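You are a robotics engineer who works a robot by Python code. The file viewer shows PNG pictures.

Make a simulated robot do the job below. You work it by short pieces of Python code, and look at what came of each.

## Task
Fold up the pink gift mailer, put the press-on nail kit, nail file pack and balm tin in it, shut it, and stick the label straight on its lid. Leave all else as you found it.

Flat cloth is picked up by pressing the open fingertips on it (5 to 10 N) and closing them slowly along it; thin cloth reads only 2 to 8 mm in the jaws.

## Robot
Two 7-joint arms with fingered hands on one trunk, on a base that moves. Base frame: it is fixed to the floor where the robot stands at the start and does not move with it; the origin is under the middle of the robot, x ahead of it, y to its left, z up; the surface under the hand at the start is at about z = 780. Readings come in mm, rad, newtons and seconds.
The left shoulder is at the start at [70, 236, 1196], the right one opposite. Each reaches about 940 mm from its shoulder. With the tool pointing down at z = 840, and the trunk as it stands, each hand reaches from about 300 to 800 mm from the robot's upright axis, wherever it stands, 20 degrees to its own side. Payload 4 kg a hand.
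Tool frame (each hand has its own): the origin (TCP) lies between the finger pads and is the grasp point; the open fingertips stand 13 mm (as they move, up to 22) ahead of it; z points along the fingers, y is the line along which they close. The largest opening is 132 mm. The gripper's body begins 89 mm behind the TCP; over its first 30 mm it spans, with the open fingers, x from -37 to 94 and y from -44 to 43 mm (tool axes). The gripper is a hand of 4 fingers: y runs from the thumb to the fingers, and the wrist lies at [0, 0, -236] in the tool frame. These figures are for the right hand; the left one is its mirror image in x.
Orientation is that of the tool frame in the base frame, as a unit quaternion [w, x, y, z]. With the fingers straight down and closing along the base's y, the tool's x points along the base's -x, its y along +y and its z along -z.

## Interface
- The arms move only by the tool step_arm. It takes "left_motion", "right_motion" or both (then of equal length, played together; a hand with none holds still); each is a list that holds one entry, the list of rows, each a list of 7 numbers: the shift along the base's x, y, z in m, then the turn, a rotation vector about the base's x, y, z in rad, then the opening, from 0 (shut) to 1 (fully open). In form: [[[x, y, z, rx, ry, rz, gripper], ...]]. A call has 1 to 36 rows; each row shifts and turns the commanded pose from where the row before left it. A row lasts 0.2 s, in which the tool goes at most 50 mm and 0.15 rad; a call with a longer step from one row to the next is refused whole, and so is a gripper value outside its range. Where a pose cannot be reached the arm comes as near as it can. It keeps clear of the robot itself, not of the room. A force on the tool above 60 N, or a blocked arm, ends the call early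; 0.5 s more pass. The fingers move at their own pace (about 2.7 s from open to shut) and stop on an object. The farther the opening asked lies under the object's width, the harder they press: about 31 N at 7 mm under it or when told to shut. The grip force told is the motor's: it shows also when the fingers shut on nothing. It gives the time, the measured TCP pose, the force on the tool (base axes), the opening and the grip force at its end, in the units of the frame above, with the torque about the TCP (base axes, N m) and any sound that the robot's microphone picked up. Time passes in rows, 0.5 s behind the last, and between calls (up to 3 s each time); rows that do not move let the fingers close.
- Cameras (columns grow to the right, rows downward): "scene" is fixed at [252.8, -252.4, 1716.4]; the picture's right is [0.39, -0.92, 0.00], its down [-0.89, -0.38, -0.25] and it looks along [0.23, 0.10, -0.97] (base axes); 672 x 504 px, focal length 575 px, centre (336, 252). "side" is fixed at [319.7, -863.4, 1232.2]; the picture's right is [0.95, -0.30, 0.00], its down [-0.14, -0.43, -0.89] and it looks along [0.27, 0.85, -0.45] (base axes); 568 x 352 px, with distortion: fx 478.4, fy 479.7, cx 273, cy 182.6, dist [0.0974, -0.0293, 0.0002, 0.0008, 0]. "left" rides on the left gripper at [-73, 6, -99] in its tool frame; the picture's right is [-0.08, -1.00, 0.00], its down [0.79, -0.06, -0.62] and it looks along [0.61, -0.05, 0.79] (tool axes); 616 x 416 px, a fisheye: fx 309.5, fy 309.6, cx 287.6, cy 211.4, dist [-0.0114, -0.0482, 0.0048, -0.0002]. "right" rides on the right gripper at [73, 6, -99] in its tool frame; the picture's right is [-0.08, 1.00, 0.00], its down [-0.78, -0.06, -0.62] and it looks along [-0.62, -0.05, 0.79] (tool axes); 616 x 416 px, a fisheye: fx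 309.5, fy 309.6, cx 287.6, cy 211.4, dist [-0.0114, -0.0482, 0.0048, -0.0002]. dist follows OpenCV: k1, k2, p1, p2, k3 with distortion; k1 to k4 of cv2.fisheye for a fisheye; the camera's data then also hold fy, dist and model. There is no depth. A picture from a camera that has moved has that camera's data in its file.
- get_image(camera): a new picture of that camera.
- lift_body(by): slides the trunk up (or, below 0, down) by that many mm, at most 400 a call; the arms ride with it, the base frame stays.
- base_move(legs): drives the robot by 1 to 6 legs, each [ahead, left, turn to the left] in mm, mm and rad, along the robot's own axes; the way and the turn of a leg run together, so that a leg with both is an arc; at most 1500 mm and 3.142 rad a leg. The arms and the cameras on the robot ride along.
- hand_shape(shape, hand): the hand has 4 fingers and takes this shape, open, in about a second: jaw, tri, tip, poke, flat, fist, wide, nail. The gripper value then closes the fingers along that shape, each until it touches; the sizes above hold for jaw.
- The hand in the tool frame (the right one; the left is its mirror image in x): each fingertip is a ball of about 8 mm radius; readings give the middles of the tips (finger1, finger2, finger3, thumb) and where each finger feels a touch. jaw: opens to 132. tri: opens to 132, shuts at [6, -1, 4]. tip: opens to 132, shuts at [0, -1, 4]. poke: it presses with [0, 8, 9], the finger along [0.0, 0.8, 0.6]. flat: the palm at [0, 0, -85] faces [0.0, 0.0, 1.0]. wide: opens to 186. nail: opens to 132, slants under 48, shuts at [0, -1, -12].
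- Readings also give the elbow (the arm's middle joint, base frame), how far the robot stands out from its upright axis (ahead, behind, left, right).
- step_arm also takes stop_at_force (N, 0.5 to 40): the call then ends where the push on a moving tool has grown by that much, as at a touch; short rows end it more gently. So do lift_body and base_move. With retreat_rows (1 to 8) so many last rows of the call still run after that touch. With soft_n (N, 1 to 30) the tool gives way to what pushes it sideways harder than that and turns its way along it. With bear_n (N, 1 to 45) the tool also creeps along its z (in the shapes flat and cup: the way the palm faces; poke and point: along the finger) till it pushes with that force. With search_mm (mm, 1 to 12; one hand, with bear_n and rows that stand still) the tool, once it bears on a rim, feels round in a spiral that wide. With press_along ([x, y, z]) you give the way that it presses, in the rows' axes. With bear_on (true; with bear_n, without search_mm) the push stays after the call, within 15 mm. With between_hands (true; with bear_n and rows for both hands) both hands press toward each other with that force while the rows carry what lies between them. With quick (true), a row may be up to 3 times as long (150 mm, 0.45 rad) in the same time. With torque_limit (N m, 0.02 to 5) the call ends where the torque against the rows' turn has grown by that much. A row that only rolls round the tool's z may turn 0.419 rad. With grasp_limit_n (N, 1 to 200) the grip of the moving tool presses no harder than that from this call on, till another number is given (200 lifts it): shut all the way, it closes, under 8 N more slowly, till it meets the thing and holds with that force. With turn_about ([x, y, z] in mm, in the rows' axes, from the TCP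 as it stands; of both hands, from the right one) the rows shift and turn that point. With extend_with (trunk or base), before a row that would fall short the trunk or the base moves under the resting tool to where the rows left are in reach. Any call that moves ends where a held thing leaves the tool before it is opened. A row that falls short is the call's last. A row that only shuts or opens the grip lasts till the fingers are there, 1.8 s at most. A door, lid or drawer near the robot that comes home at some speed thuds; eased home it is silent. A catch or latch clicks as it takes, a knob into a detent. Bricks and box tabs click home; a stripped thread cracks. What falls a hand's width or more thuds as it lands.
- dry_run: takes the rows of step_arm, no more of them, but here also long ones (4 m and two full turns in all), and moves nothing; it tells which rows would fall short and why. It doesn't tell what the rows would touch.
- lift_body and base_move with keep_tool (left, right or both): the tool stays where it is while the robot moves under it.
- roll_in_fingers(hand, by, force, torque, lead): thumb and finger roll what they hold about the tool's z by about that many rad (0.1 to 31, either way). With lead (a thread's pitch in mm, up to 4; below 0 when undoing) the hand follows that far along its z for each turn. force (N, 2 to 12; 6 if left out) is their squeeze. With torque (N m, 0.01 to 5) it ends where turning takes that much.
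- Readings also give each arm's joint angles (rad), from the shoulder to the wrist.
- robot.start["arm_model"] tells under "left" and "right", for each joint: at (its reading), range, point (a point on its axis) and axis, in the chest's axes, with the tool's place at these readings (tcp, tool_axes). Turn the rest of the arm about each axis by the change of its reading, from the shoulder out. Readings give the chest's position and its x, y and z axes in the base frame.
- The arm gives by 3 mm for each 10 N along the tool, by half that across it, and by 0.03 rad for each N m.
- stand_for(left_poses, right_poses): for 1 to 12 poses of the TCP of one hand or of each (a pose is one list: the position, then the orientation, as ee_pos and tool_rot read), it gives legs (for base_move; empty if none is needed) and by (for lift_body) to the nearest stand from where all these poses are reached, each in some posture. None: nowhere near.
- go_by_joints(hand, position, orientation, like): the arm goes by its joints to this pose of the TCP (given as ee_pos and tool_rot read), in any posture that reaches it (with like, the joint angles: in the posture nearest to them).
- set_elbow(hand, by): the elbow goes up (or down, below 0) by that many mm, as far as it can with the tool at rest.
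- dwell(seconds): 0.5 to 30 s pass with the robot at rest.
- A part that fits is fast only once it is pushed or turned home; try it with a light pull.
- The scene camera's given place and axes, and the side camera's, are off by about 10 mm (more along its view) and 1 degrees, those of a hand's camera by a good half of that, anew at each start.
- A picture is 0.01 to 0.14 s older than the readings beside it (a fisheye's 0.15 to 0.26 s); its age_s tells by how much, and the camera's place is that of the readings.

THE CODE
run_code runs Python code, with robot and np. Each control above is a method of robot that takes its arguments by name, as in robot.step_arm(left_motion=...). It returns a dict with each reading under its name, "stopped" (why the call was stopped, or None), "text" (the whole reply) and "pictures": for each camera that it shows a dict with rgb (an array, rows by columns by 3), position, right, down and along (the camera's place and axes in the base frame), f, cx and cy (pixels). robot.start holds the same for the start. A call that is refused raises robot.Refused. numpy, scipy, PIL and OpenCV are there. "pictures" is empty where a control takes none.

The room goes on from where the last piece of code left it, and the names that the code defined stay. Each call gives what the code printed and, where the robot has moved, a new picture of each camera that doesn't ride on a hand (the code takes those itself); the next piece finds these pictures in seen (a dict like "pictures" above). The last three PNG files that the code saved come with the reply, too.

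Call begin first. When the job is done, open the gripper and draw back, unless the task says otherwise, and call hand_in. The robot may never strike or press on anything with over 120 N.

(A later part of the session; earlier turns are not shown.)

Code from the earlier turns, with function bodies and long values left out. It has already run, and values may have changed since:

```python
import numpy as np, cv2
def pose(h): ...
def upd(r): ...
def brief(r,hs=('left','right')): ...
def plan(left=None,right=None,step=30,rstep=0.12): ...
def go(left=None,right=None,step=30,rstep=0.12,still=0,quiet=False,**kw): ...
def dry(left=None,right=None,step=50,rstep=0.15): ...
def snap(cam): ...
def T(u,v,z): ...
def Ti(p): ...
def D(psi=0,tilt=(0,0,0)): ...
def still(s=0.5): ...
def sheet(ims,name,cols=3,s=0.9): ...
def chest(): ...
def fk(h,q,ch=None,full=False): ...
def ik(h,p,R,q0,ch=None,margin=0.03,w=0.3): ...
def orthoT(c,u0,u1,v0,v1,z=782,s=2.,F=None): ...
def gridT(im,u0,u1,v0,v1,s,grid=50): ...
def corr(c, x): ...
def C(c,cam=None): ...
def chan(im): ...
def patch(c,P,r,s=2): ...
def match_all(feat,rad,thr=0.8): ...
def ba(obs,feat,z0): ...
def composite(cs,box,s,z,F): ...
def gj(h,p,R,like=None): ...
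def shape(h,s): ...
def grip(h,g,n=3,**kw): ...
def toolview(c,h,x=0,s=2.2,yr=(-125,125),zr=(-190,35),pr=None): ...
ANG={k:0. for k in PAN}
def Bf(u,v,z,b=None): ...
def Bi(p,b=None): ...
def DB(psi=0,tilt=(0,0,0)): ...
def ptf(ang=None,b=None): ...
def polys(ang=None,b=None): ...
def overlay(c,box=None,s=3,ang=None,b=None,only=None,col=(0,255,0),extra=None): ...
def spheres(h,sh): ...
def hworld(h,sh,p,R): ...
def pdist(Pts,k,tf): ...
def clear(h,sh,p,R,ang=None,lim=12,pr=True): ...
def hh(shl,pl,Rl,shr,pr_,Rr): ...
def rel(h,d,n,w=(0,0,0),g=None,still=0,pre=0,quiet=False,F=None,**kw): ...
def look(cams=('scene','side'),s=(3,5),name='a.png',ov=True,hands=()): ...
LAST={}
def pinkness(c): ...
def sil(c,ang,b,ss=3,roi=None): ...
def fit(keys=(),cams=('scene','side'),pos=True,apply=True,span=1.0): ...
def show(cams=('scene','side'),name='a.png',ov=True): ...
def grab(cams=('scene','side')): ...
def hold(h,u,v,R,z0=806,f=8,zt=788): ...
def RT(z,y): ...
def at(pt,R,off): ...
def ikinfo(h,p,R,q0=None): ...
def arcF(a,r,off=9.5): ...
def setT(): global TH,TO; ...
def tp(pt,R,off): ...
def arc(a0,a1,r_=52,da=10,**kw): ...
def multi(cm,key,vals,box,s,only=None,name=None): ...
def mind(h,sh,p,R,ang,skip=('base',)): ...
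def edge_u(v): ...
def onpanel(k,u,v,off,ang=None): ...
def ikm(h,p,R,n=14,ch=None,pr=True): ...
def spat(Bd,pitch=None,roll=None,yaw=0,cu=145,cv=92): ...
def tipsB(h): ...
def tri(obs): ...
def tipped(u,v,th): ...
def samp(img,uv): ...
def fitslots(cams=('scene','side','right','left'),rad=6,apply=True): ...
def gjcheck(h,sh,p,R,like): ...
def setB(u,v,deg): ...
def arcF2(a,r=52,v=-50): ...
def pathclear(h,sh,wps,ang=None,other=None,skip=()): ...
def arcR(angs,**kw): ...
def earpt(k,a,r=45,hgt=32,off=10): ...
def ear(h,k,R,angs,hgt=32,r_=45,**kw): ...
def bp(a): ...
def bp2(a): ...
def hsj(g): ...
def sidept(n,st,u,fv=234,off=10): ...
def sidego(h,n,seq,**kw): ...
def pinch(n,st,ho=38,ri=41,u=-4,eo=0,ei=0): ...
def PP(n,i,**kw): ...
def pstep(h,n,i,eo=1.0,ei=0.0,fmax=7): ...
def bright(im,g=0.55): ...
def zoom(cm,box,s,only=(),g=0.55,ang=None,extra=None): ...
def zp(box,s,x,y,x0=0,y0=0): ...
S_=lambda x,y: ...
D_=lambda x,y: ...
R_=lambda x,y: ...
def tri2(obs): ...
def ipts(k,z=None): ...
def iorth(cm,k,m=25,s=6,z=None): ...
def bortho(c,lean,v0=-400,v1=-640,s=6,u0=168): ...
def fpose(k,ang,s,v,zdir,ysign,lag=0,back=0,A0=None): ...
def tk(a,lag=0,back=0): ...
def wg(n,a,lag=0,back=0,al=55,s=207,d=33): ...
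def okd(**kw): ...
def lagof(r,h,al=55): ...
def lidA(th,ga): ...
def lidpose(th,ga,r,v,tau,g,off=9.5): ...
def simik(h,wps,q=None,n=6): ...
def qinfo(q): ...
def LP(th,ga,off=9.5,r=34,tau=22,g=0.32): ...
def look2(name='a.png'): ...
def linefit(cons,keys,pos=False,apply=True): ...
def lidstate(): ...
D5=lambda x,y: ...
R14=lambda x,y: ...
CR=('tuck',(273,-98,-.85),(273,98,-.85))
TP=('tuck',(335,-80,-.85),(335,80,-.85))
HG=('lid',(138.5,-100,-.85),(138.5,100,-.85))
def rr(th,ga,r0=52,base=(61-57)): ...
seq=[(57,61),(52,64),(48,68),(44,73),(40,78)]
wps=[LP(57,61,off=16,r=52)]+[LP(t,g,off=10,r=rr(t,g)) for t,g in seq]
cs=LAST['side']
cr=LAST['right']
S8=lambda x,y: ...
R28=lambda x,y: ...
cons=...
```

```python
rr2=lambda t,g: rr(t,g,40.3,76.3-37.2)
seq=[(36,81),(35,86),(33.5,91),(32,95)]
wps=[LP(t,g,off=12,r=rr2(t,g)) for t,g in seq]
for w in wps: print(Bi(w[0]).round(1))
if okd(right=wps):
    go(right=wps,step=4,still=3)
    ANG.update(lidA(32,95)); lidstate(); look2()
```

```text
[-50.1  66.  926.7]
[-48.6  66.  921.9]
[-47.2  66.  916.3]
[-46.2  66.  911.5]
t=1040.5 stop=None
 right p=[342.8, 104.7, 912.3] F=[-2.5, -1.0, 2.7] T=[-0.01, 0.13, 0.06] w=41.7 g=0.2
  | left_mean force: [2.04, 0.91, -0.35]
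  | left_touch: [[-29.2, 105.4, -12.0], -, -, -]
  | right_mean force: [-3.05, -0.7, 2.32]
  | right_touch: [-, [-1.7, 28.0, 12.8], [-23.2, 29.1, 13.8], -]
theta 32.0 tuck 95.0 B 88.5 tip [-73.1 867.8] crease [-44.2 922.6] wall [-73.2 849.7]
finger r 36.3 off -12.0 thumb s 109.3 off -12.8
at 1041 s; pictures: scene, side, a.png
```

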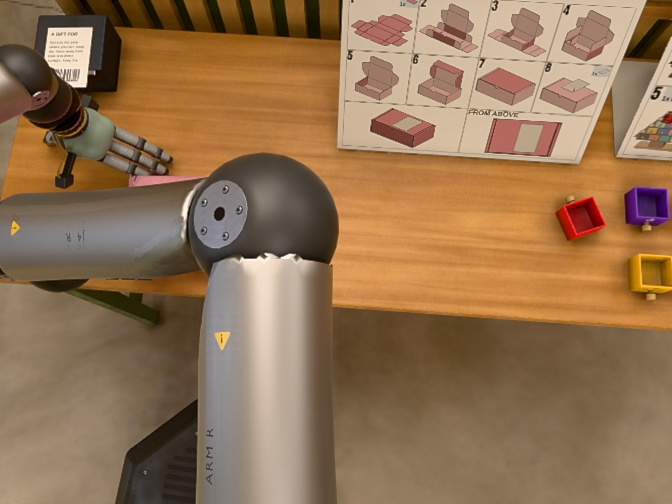

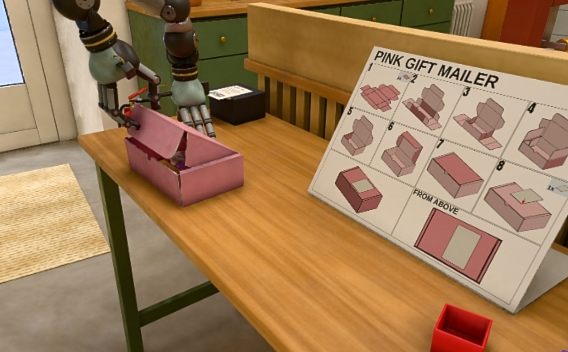

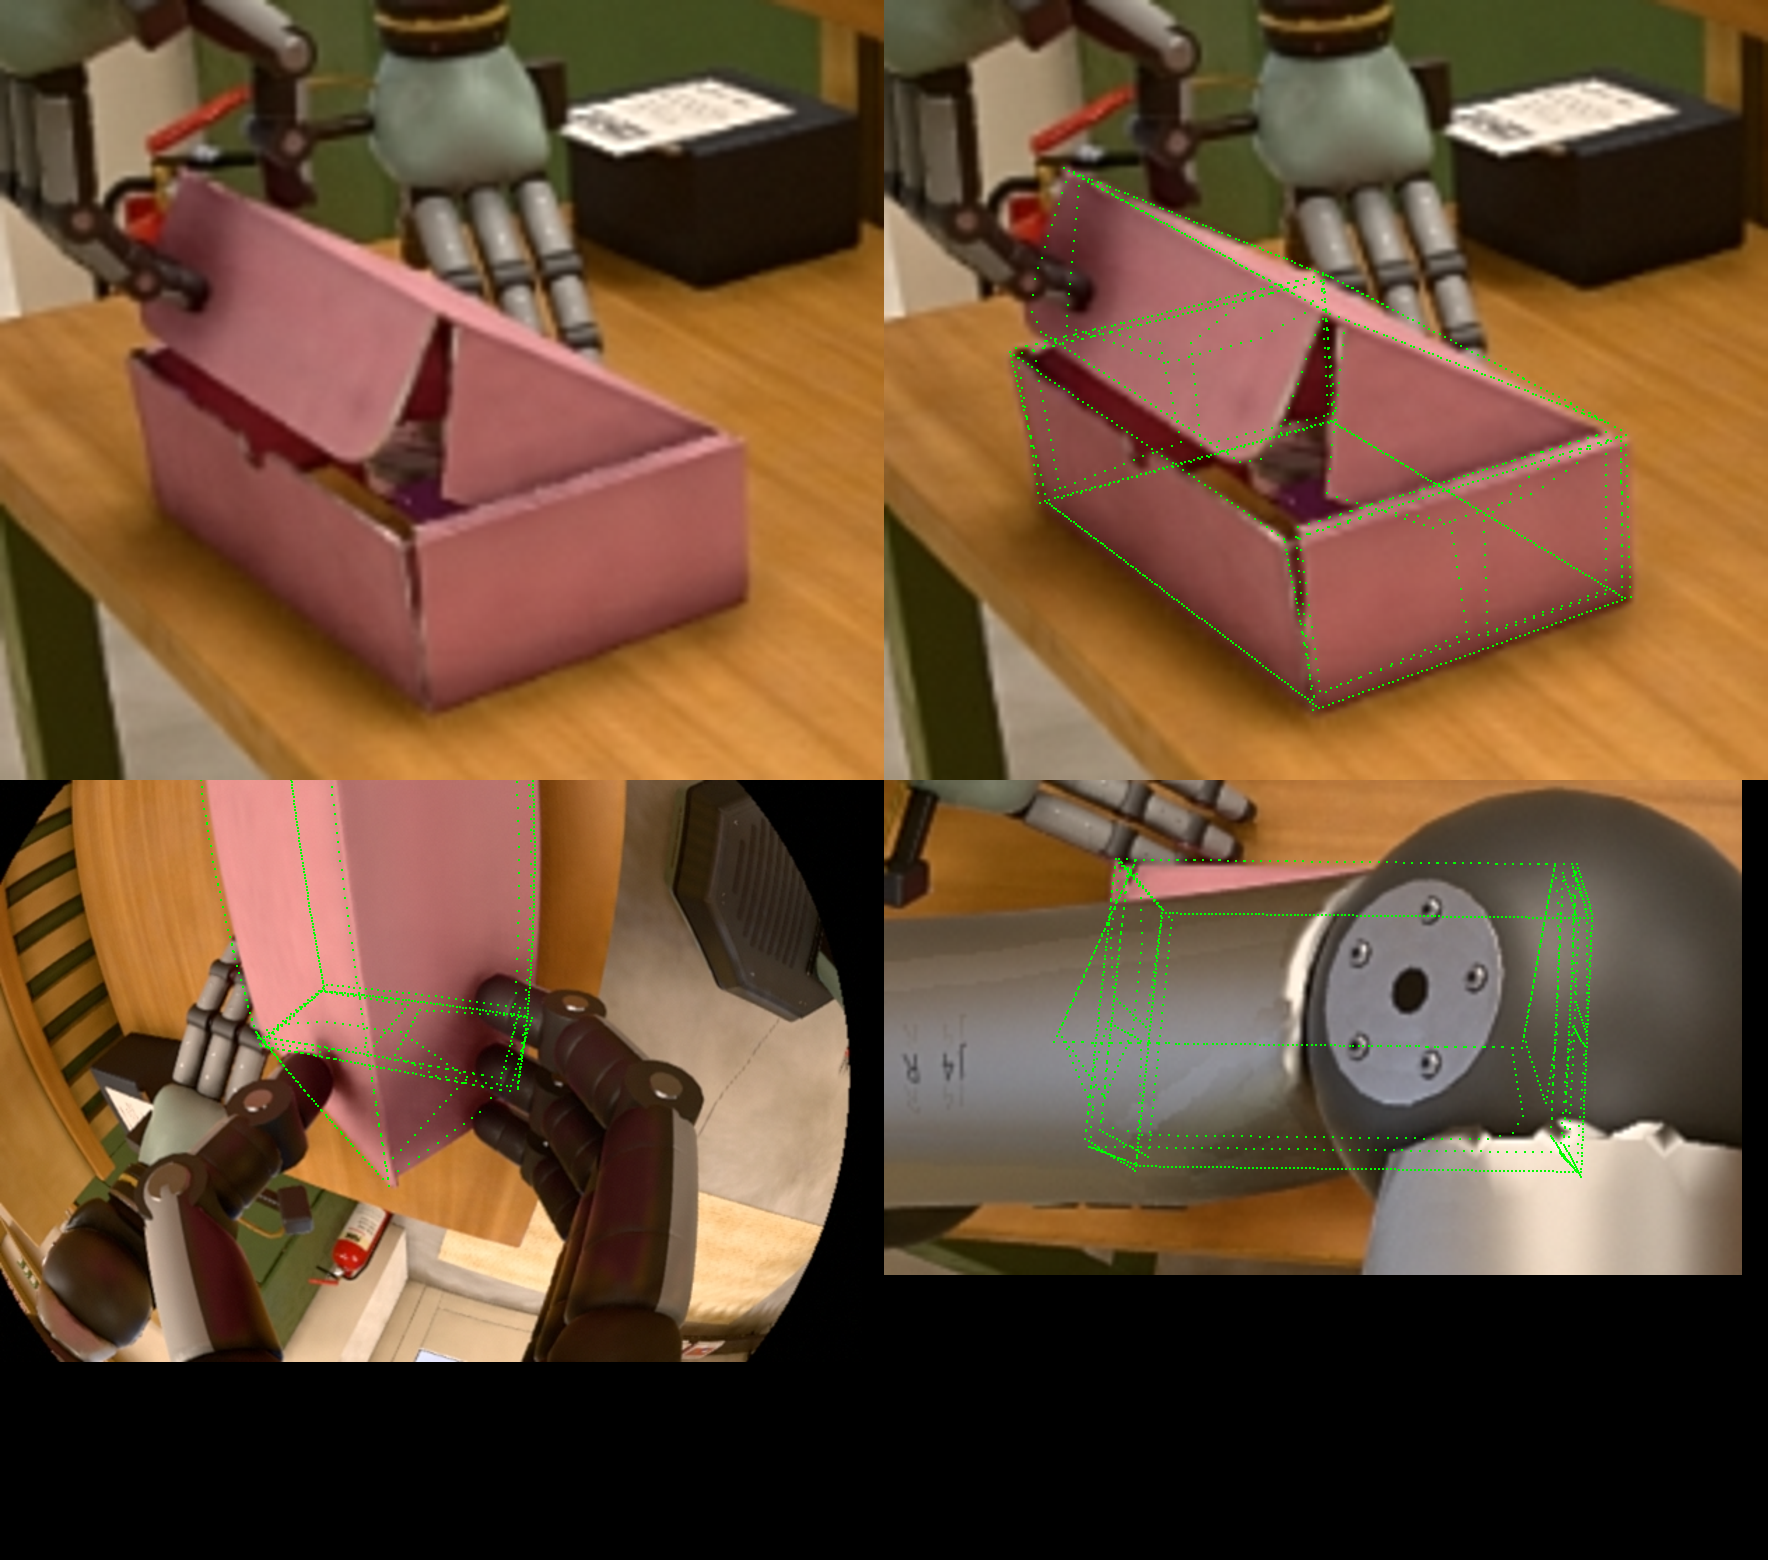

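```python
seq=[(30.5,98),(29,100),(27.8,101)]
wps=[LP(t,g,off=12,r=rr2(t,g)) for t,g in seq]
for w in wps: print(Bi(w[0]).round(1))
if okd(right=wps):
    go(right=wps,step=3,still=3,stop_at_force=6)
    ANG.update(lidA(27.8,101)); lidstate(); look2()
```

```text
[-45.5  66.  907.1]
[-45.3  66.  903.2]
[-45.4  66.  900.2]
t=1042.5 stop=None
 right p=[342.8, 105.2, 899.3] F=[-3.6, -1.0, 2.7] T=[-0.07, 0.07, 0.03] w=41.9 g=0.0
  | left_mean force: [2.11, 0.84, -0.08]
  | left_touch: [[-28.9, 106.1, -11.9], -, -, -]
  | right_mean force: [-3.55, -0.94, 2.25]
  | right_touch: [[22.8, 24.3, 10.1], [-0.2, 24.3, 9.8], [-23.6, 24.2, 10.3], [0.1, -23.8, 8.3]]
theta 27.8 tuck 101.0 B 88.5 tip [-67.9 855. ] crease [-49.1 914.1] wall [-73.2 849.7]
finger r 35.5 off -12.3 thumb s 102.0 off -9.5
at 1043 s; pictures: scene, side, a.png
```

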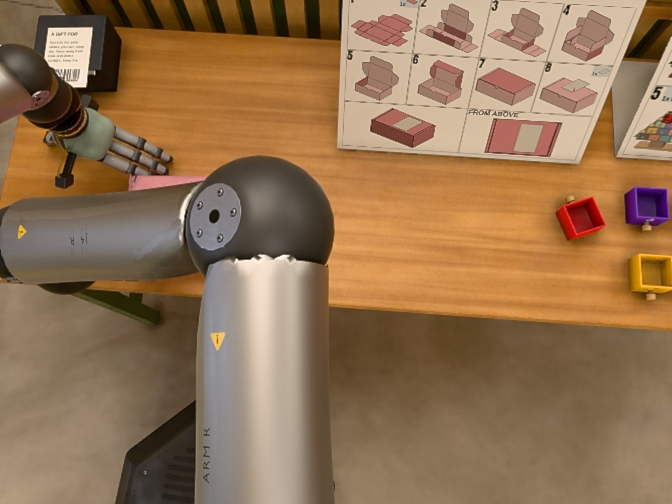

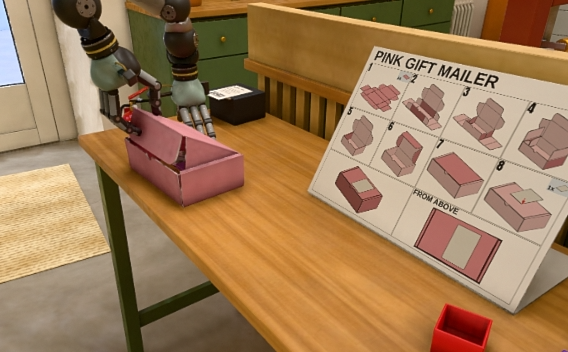

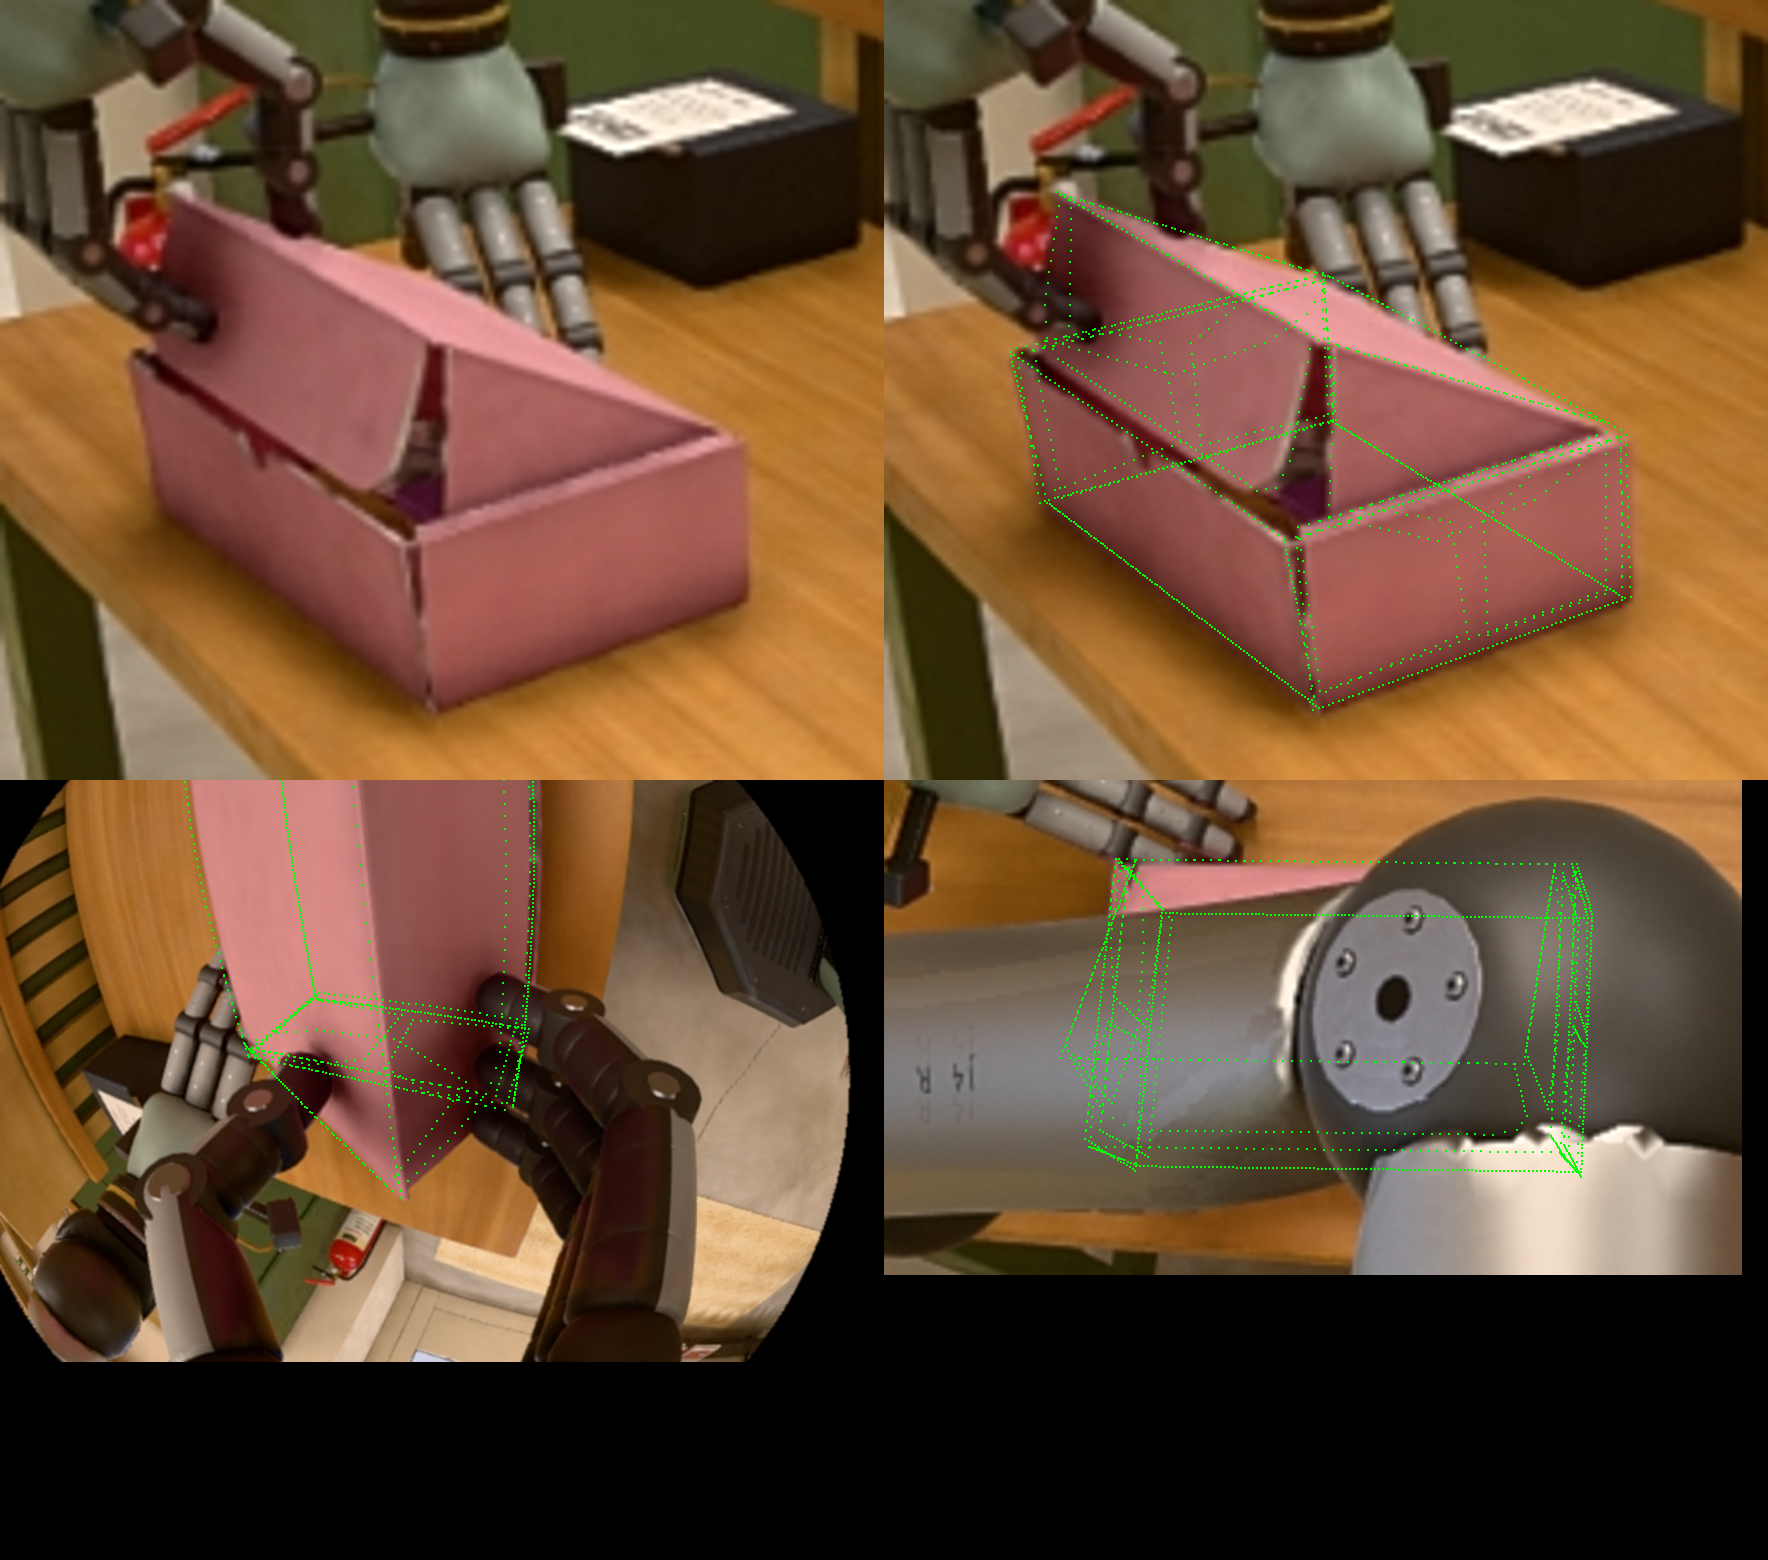

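```python
seq=[(25.5,101),(23,100.5)]
wps=[LP(t,g,off=12,r=rr2(t,g)) for t,g in seq]
for w in wps: print(Bi(w[0]).round(1))
if okd(right=wps):
    go(right=wps,step=2.5,still=3,stop_at_force=4)
    ANG.update(lidA(23,100.5)); lidstate(); look2()
```

```text
[-46.5  66.  895. ]
[-47.8  66.  889.3]
t=1044.3 stop=stopped in row 6 (right hand): the force on the tool changed by as much as was asked; the commanded pose now lies on the row's line, as far along as the tool got
 right p=[341.5, 105.0, 893.4] F=[-2.4, 0.1, 1.6] T=[-0.02, 0.05, -0.01] w=43.9 g=0.0
  | left_touch: [[-31.2, 104.5, -12.4], -, -, -]
  | right_touch: [[22.7, 24.6, 10.6], [0.3, 24.7, 9.5], [-23.3, 24.1, 9.8], [0.1, -25.1, 9.0]]
  | stopped in row 6 (right hand): the force on the tool changed by as much as was asked; the commanded pose now lies on the row's line, as far along as the tool got
theta 23.0 tuck 100.5 B 88.5 tip [-68.2 843.6] crease [-54.  903.9] wall [-73.2 849.7]
finger r 29.5 off -12.5 thumb s 99.5 off -13.3
at 1044 s; pictures: scene, side, a.png
```

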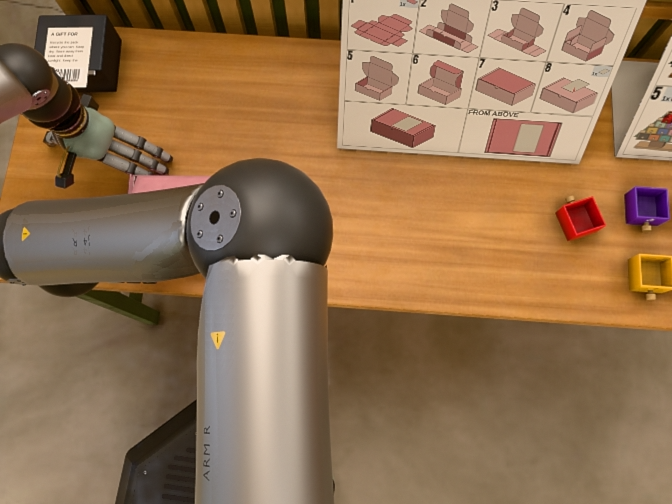

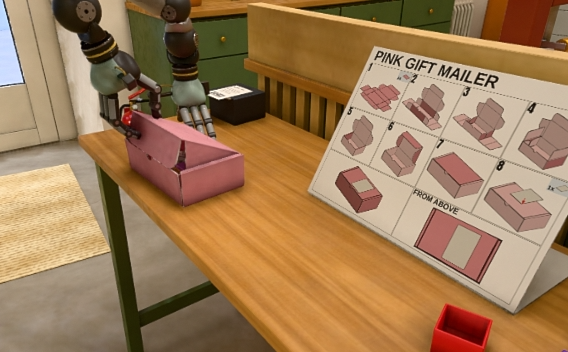

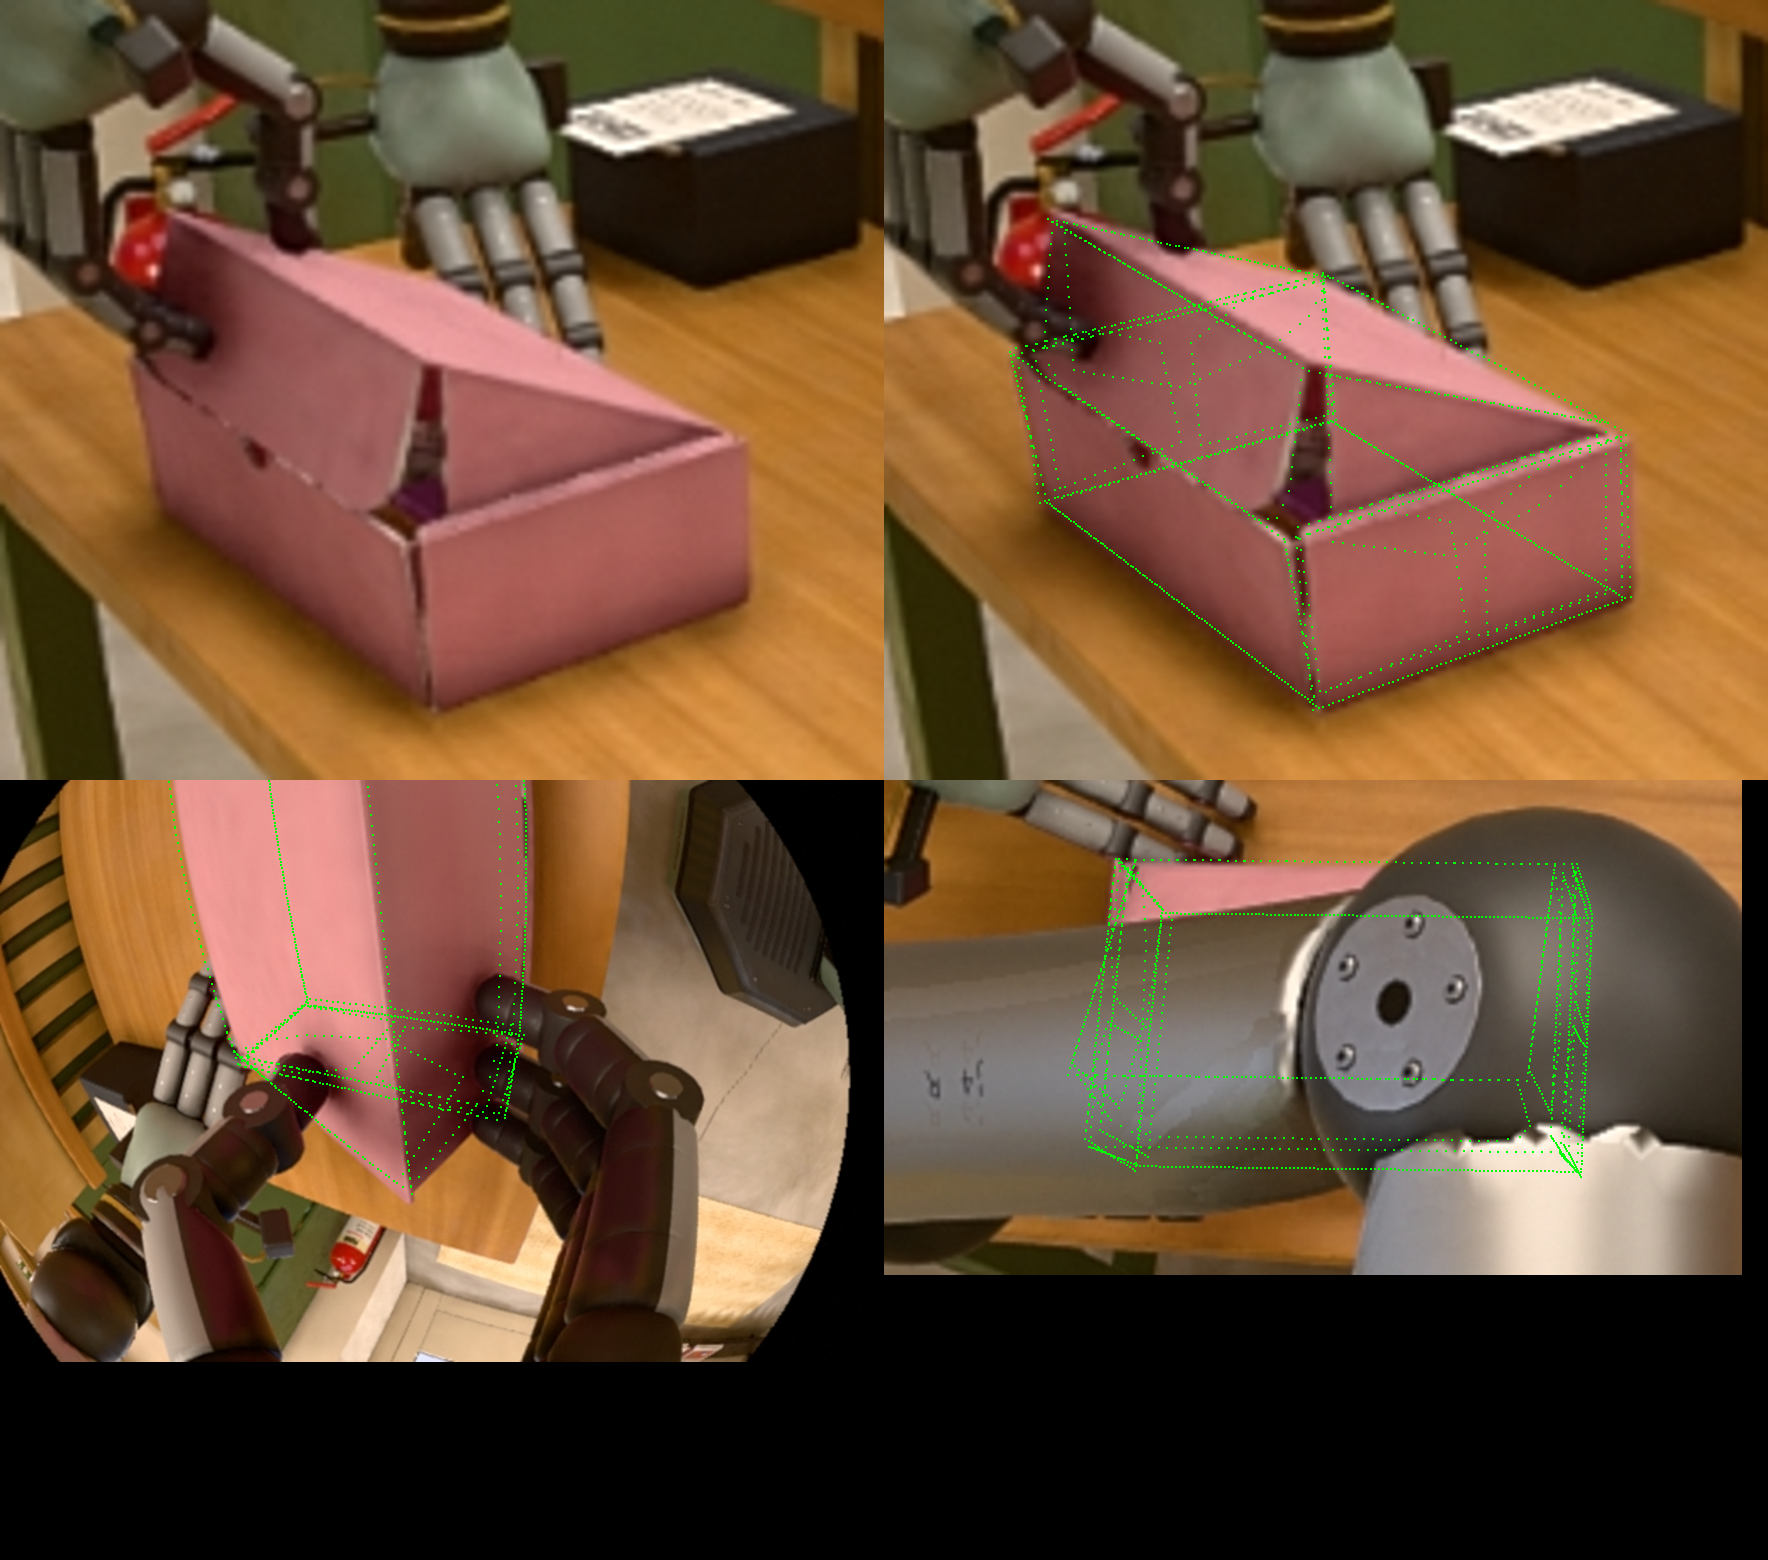

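```python
brief(still(0.6) if False else upd(robot.dwell(seconds=0.6)),('left','right'))
grab(('side','right','left'))
cs=LAST['side']; cr=LAST['right']
sheet([overlay(cs,(115,115,195,190),11,only=()),zoom('right',(280,0,420,200),4.2,g=0.9,only=()),zoom('left',None,1.4,g=0.9,only=())],'a.png',cols=2,s=1)
```

```text
t=1044.9 stop=None
 left p=[459.2, 273.1, 783.5] F=[0.4, 0.4, -0.9] T=[0.01, 0.0, 0.05] w=185.4 g=0.1
 right p=[341.7, 105.1, 893.6] F=[-0.7, 0.1, 1.9] T=[-0.04, 0.03, -0.02] w=42.9 g=0.0
  | left_mean force: [0.72, 0.33, -0.05]
  | left_touch: [[-29.1, 105.4, -13.2], -, -, -]
  | right_mean force: [-2.08, -0.4, 1.97]
  | right_touch: [[23.0, 23.4, 9.8], [-0.8, 23.9, 10.5], [-22.9, 24.2, 9.6], [-0.6, -24.8, 8.8]]
at 1045 s; pictures: scene, side, a.png
```

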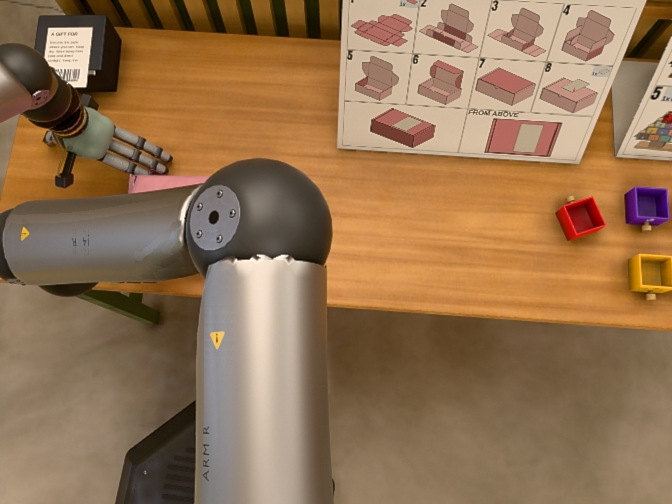

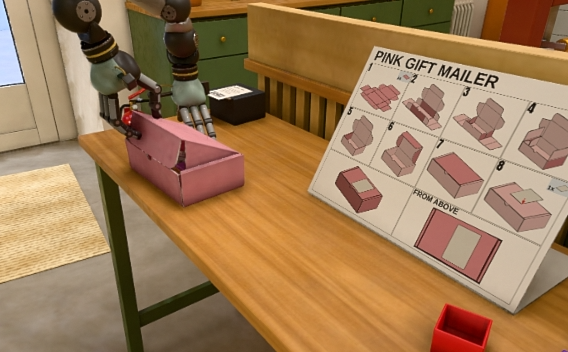

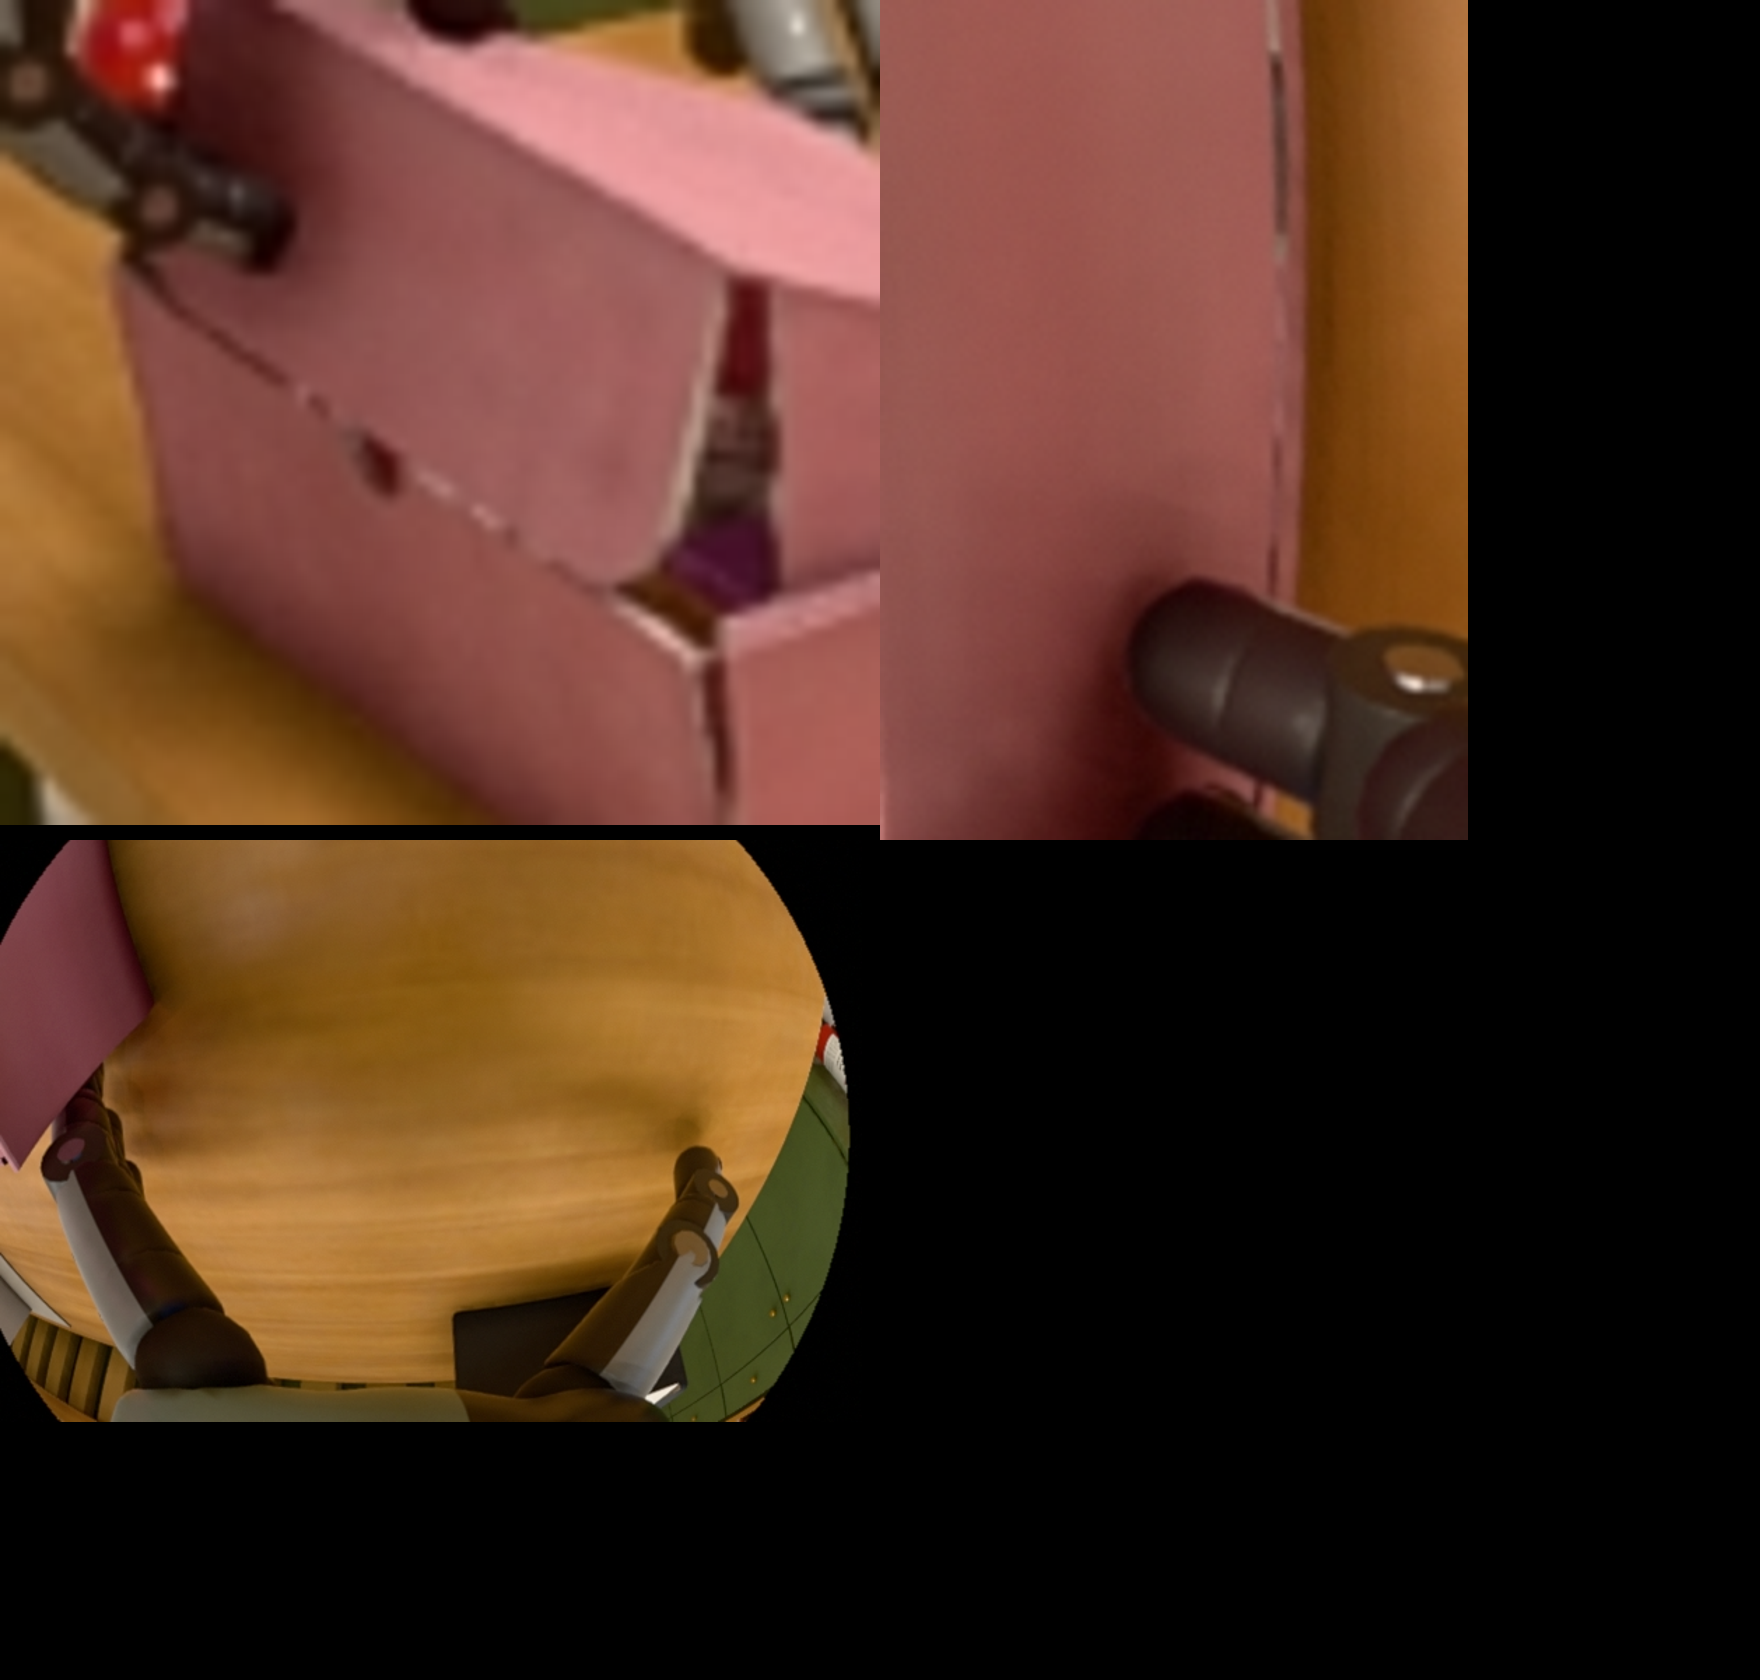

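```python
print(Bi(pose('right')[0]).round(1))
rel('right',(1.0,0,5),3,quiet=True)
rel('right',(4.0,0,0),3,still=3)
ANG.update(lidA(27,104)); lidstate()
grab(('side','right'))
def look3():
    grab(('side','right'))
    sheet([overlay(LAST['side'],(115,105,195,190),10,only=()),overlay(LAST['side'],(115,105,195,190),10),zoom('right',(230,0,420,200),4.2,g=0.9,only=()),zoom('right',(230,0,420,200),4.2,g=0.9,only=None)],'a.png',cols=2,s=1)
look3()
```

```text
[-47.3  66.7 893.6]
t=1047.5 stop=None
 right p=[345.4, 105.8, 898.0] F=[-2.7, -1.3, 1.7] T=[-0.04, 0.07, 0.0] w=41.9 g=0.0
  | left_mean force: [2.85, 1.9, -0.31]
  | left_touch: [[-28.7, 104.3, -10.8], -, -, -]
  | right_mean force: [-2.99, -1.58, 1.75]
  | right_touch: [[22.9, 23.6, 10.0], [0.1, 24.2, 10.1], [-23.4, 24.5, 10.0], -]
   B: [-43.6  66.  898. ]
theta 27.0 tuck 104.0 B 88.5 tip [-64.8 852.2] crease [-50.  912.4] wall [-73.2 849.7]
finger r 33.4 off -11.4 thumb s 100.3 off -10.8
at 1047 s; pictures: scene, side, a.png
```

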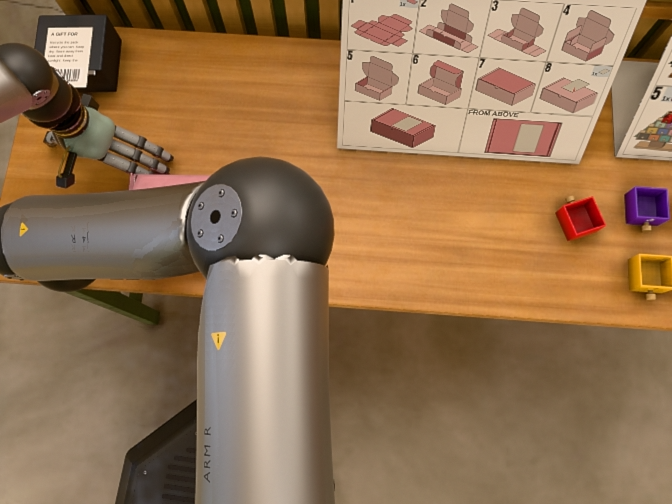

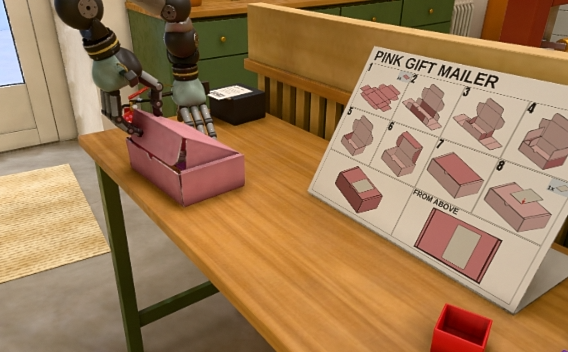

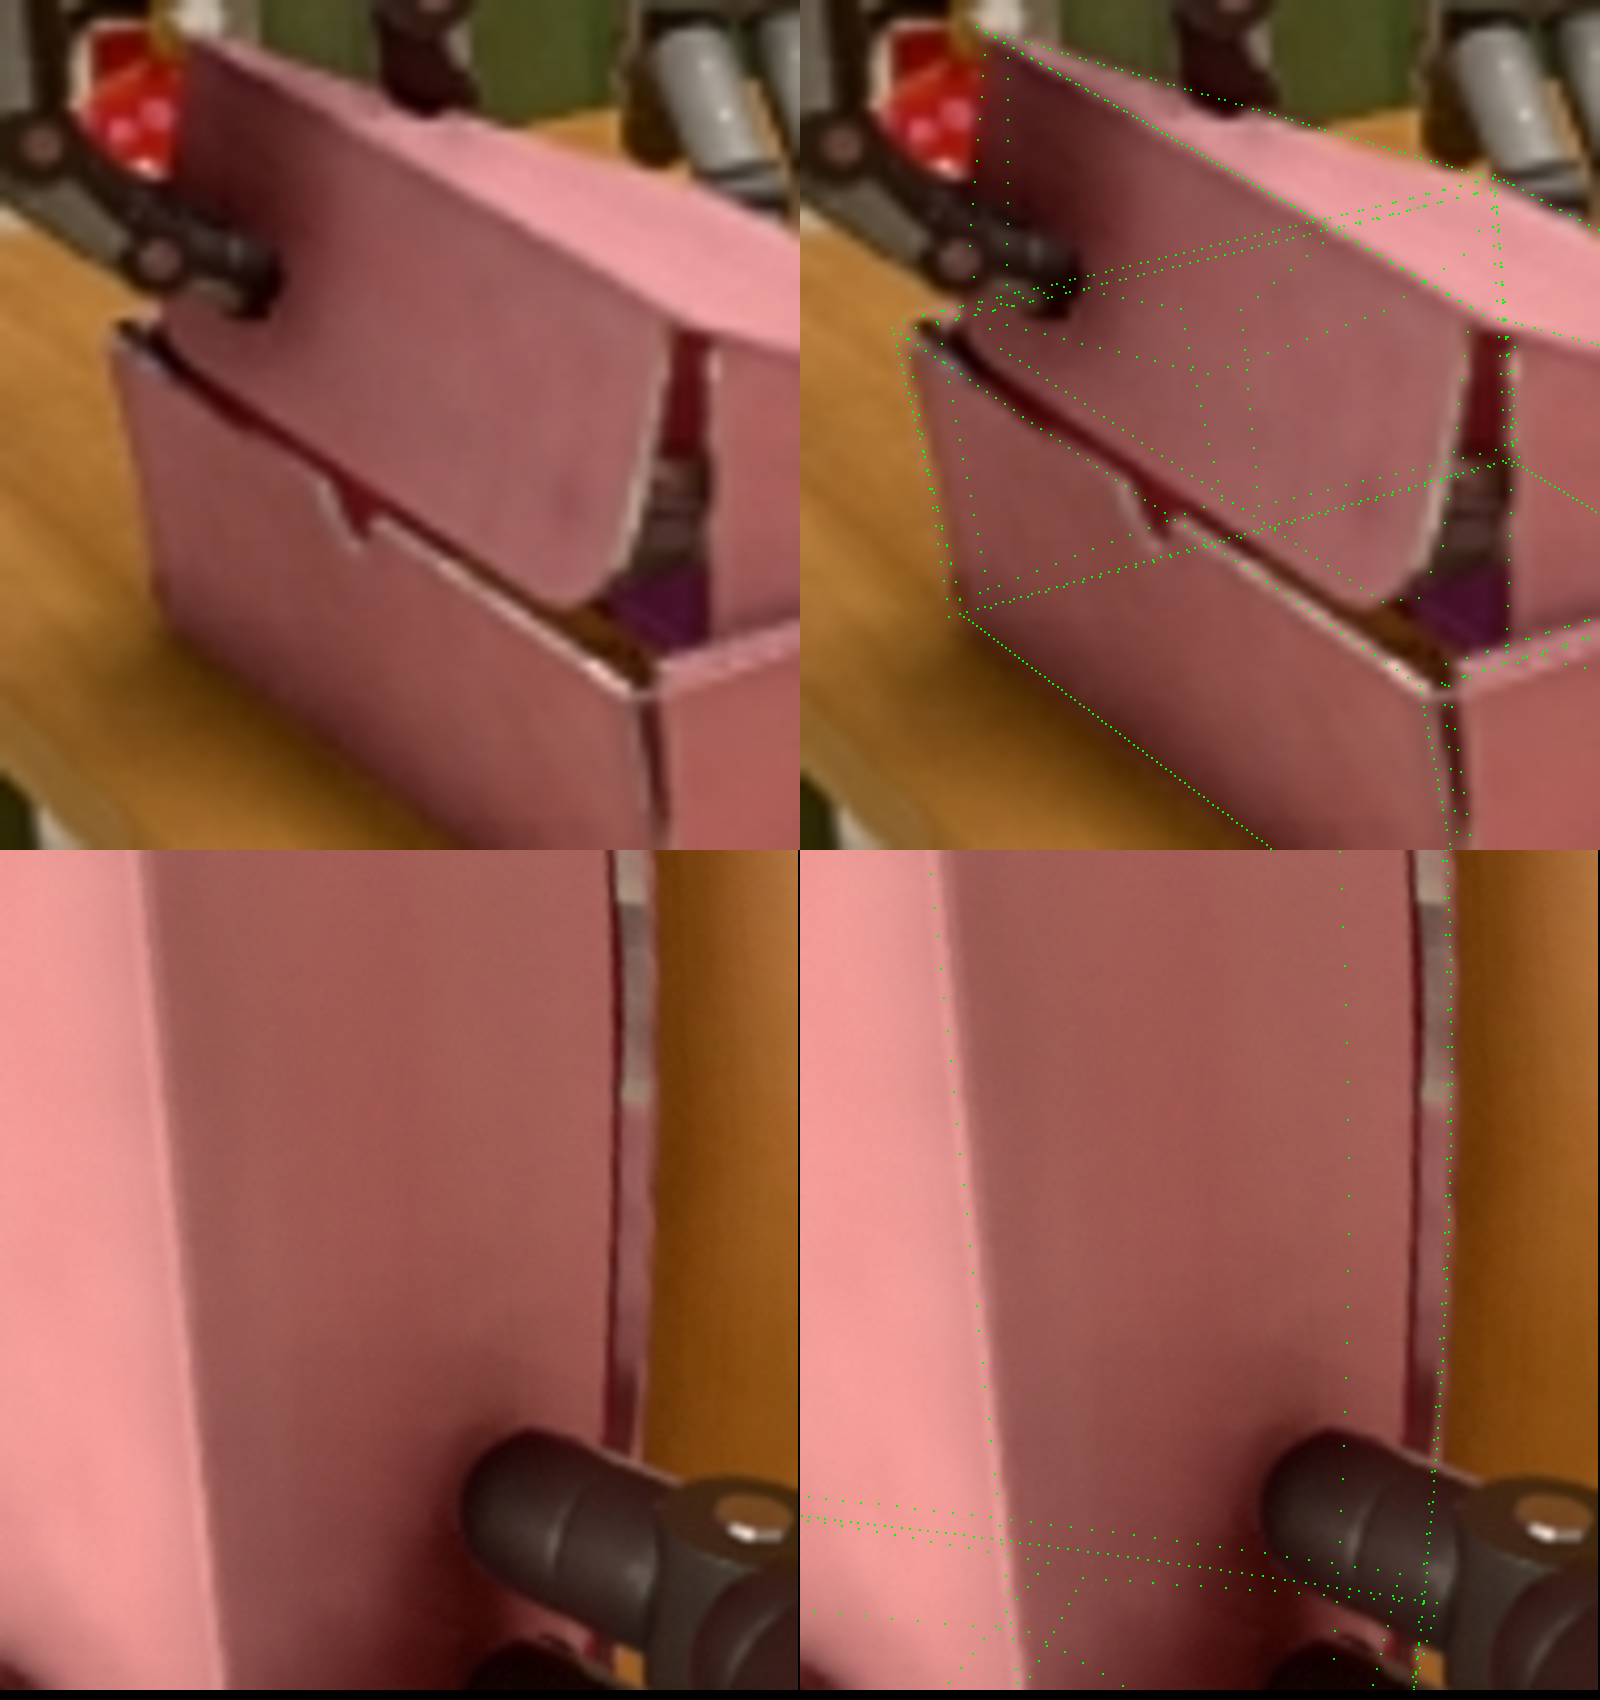

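```python
rel('right',(3.0,0,-1.0),3,still=3)
look3()
```

```text
t=1048.9 stop=None
 right p=[349.9, 107.6, 898.3] F=[-2.8, -2.3, 1.8] T=[-0.04, 0.13, 0.0] w=42.0 g=0.1
  | left_mean force: [2.77, 2.08, -0.85]
  | left_touch: [[-28.9, 106.9, -11.9], -, -, -]
  | right_mean force: [-3.59, -2.16, 1.95]
  | right_touch: [[23.1, 25.0, 9.5], [0.5, 24.5, 9.2], [-23.4, 23.8, 9.3], -]
   B: [-38.8  66.  898.3]
at 1049 s; pictures: scene, side, a.png
```

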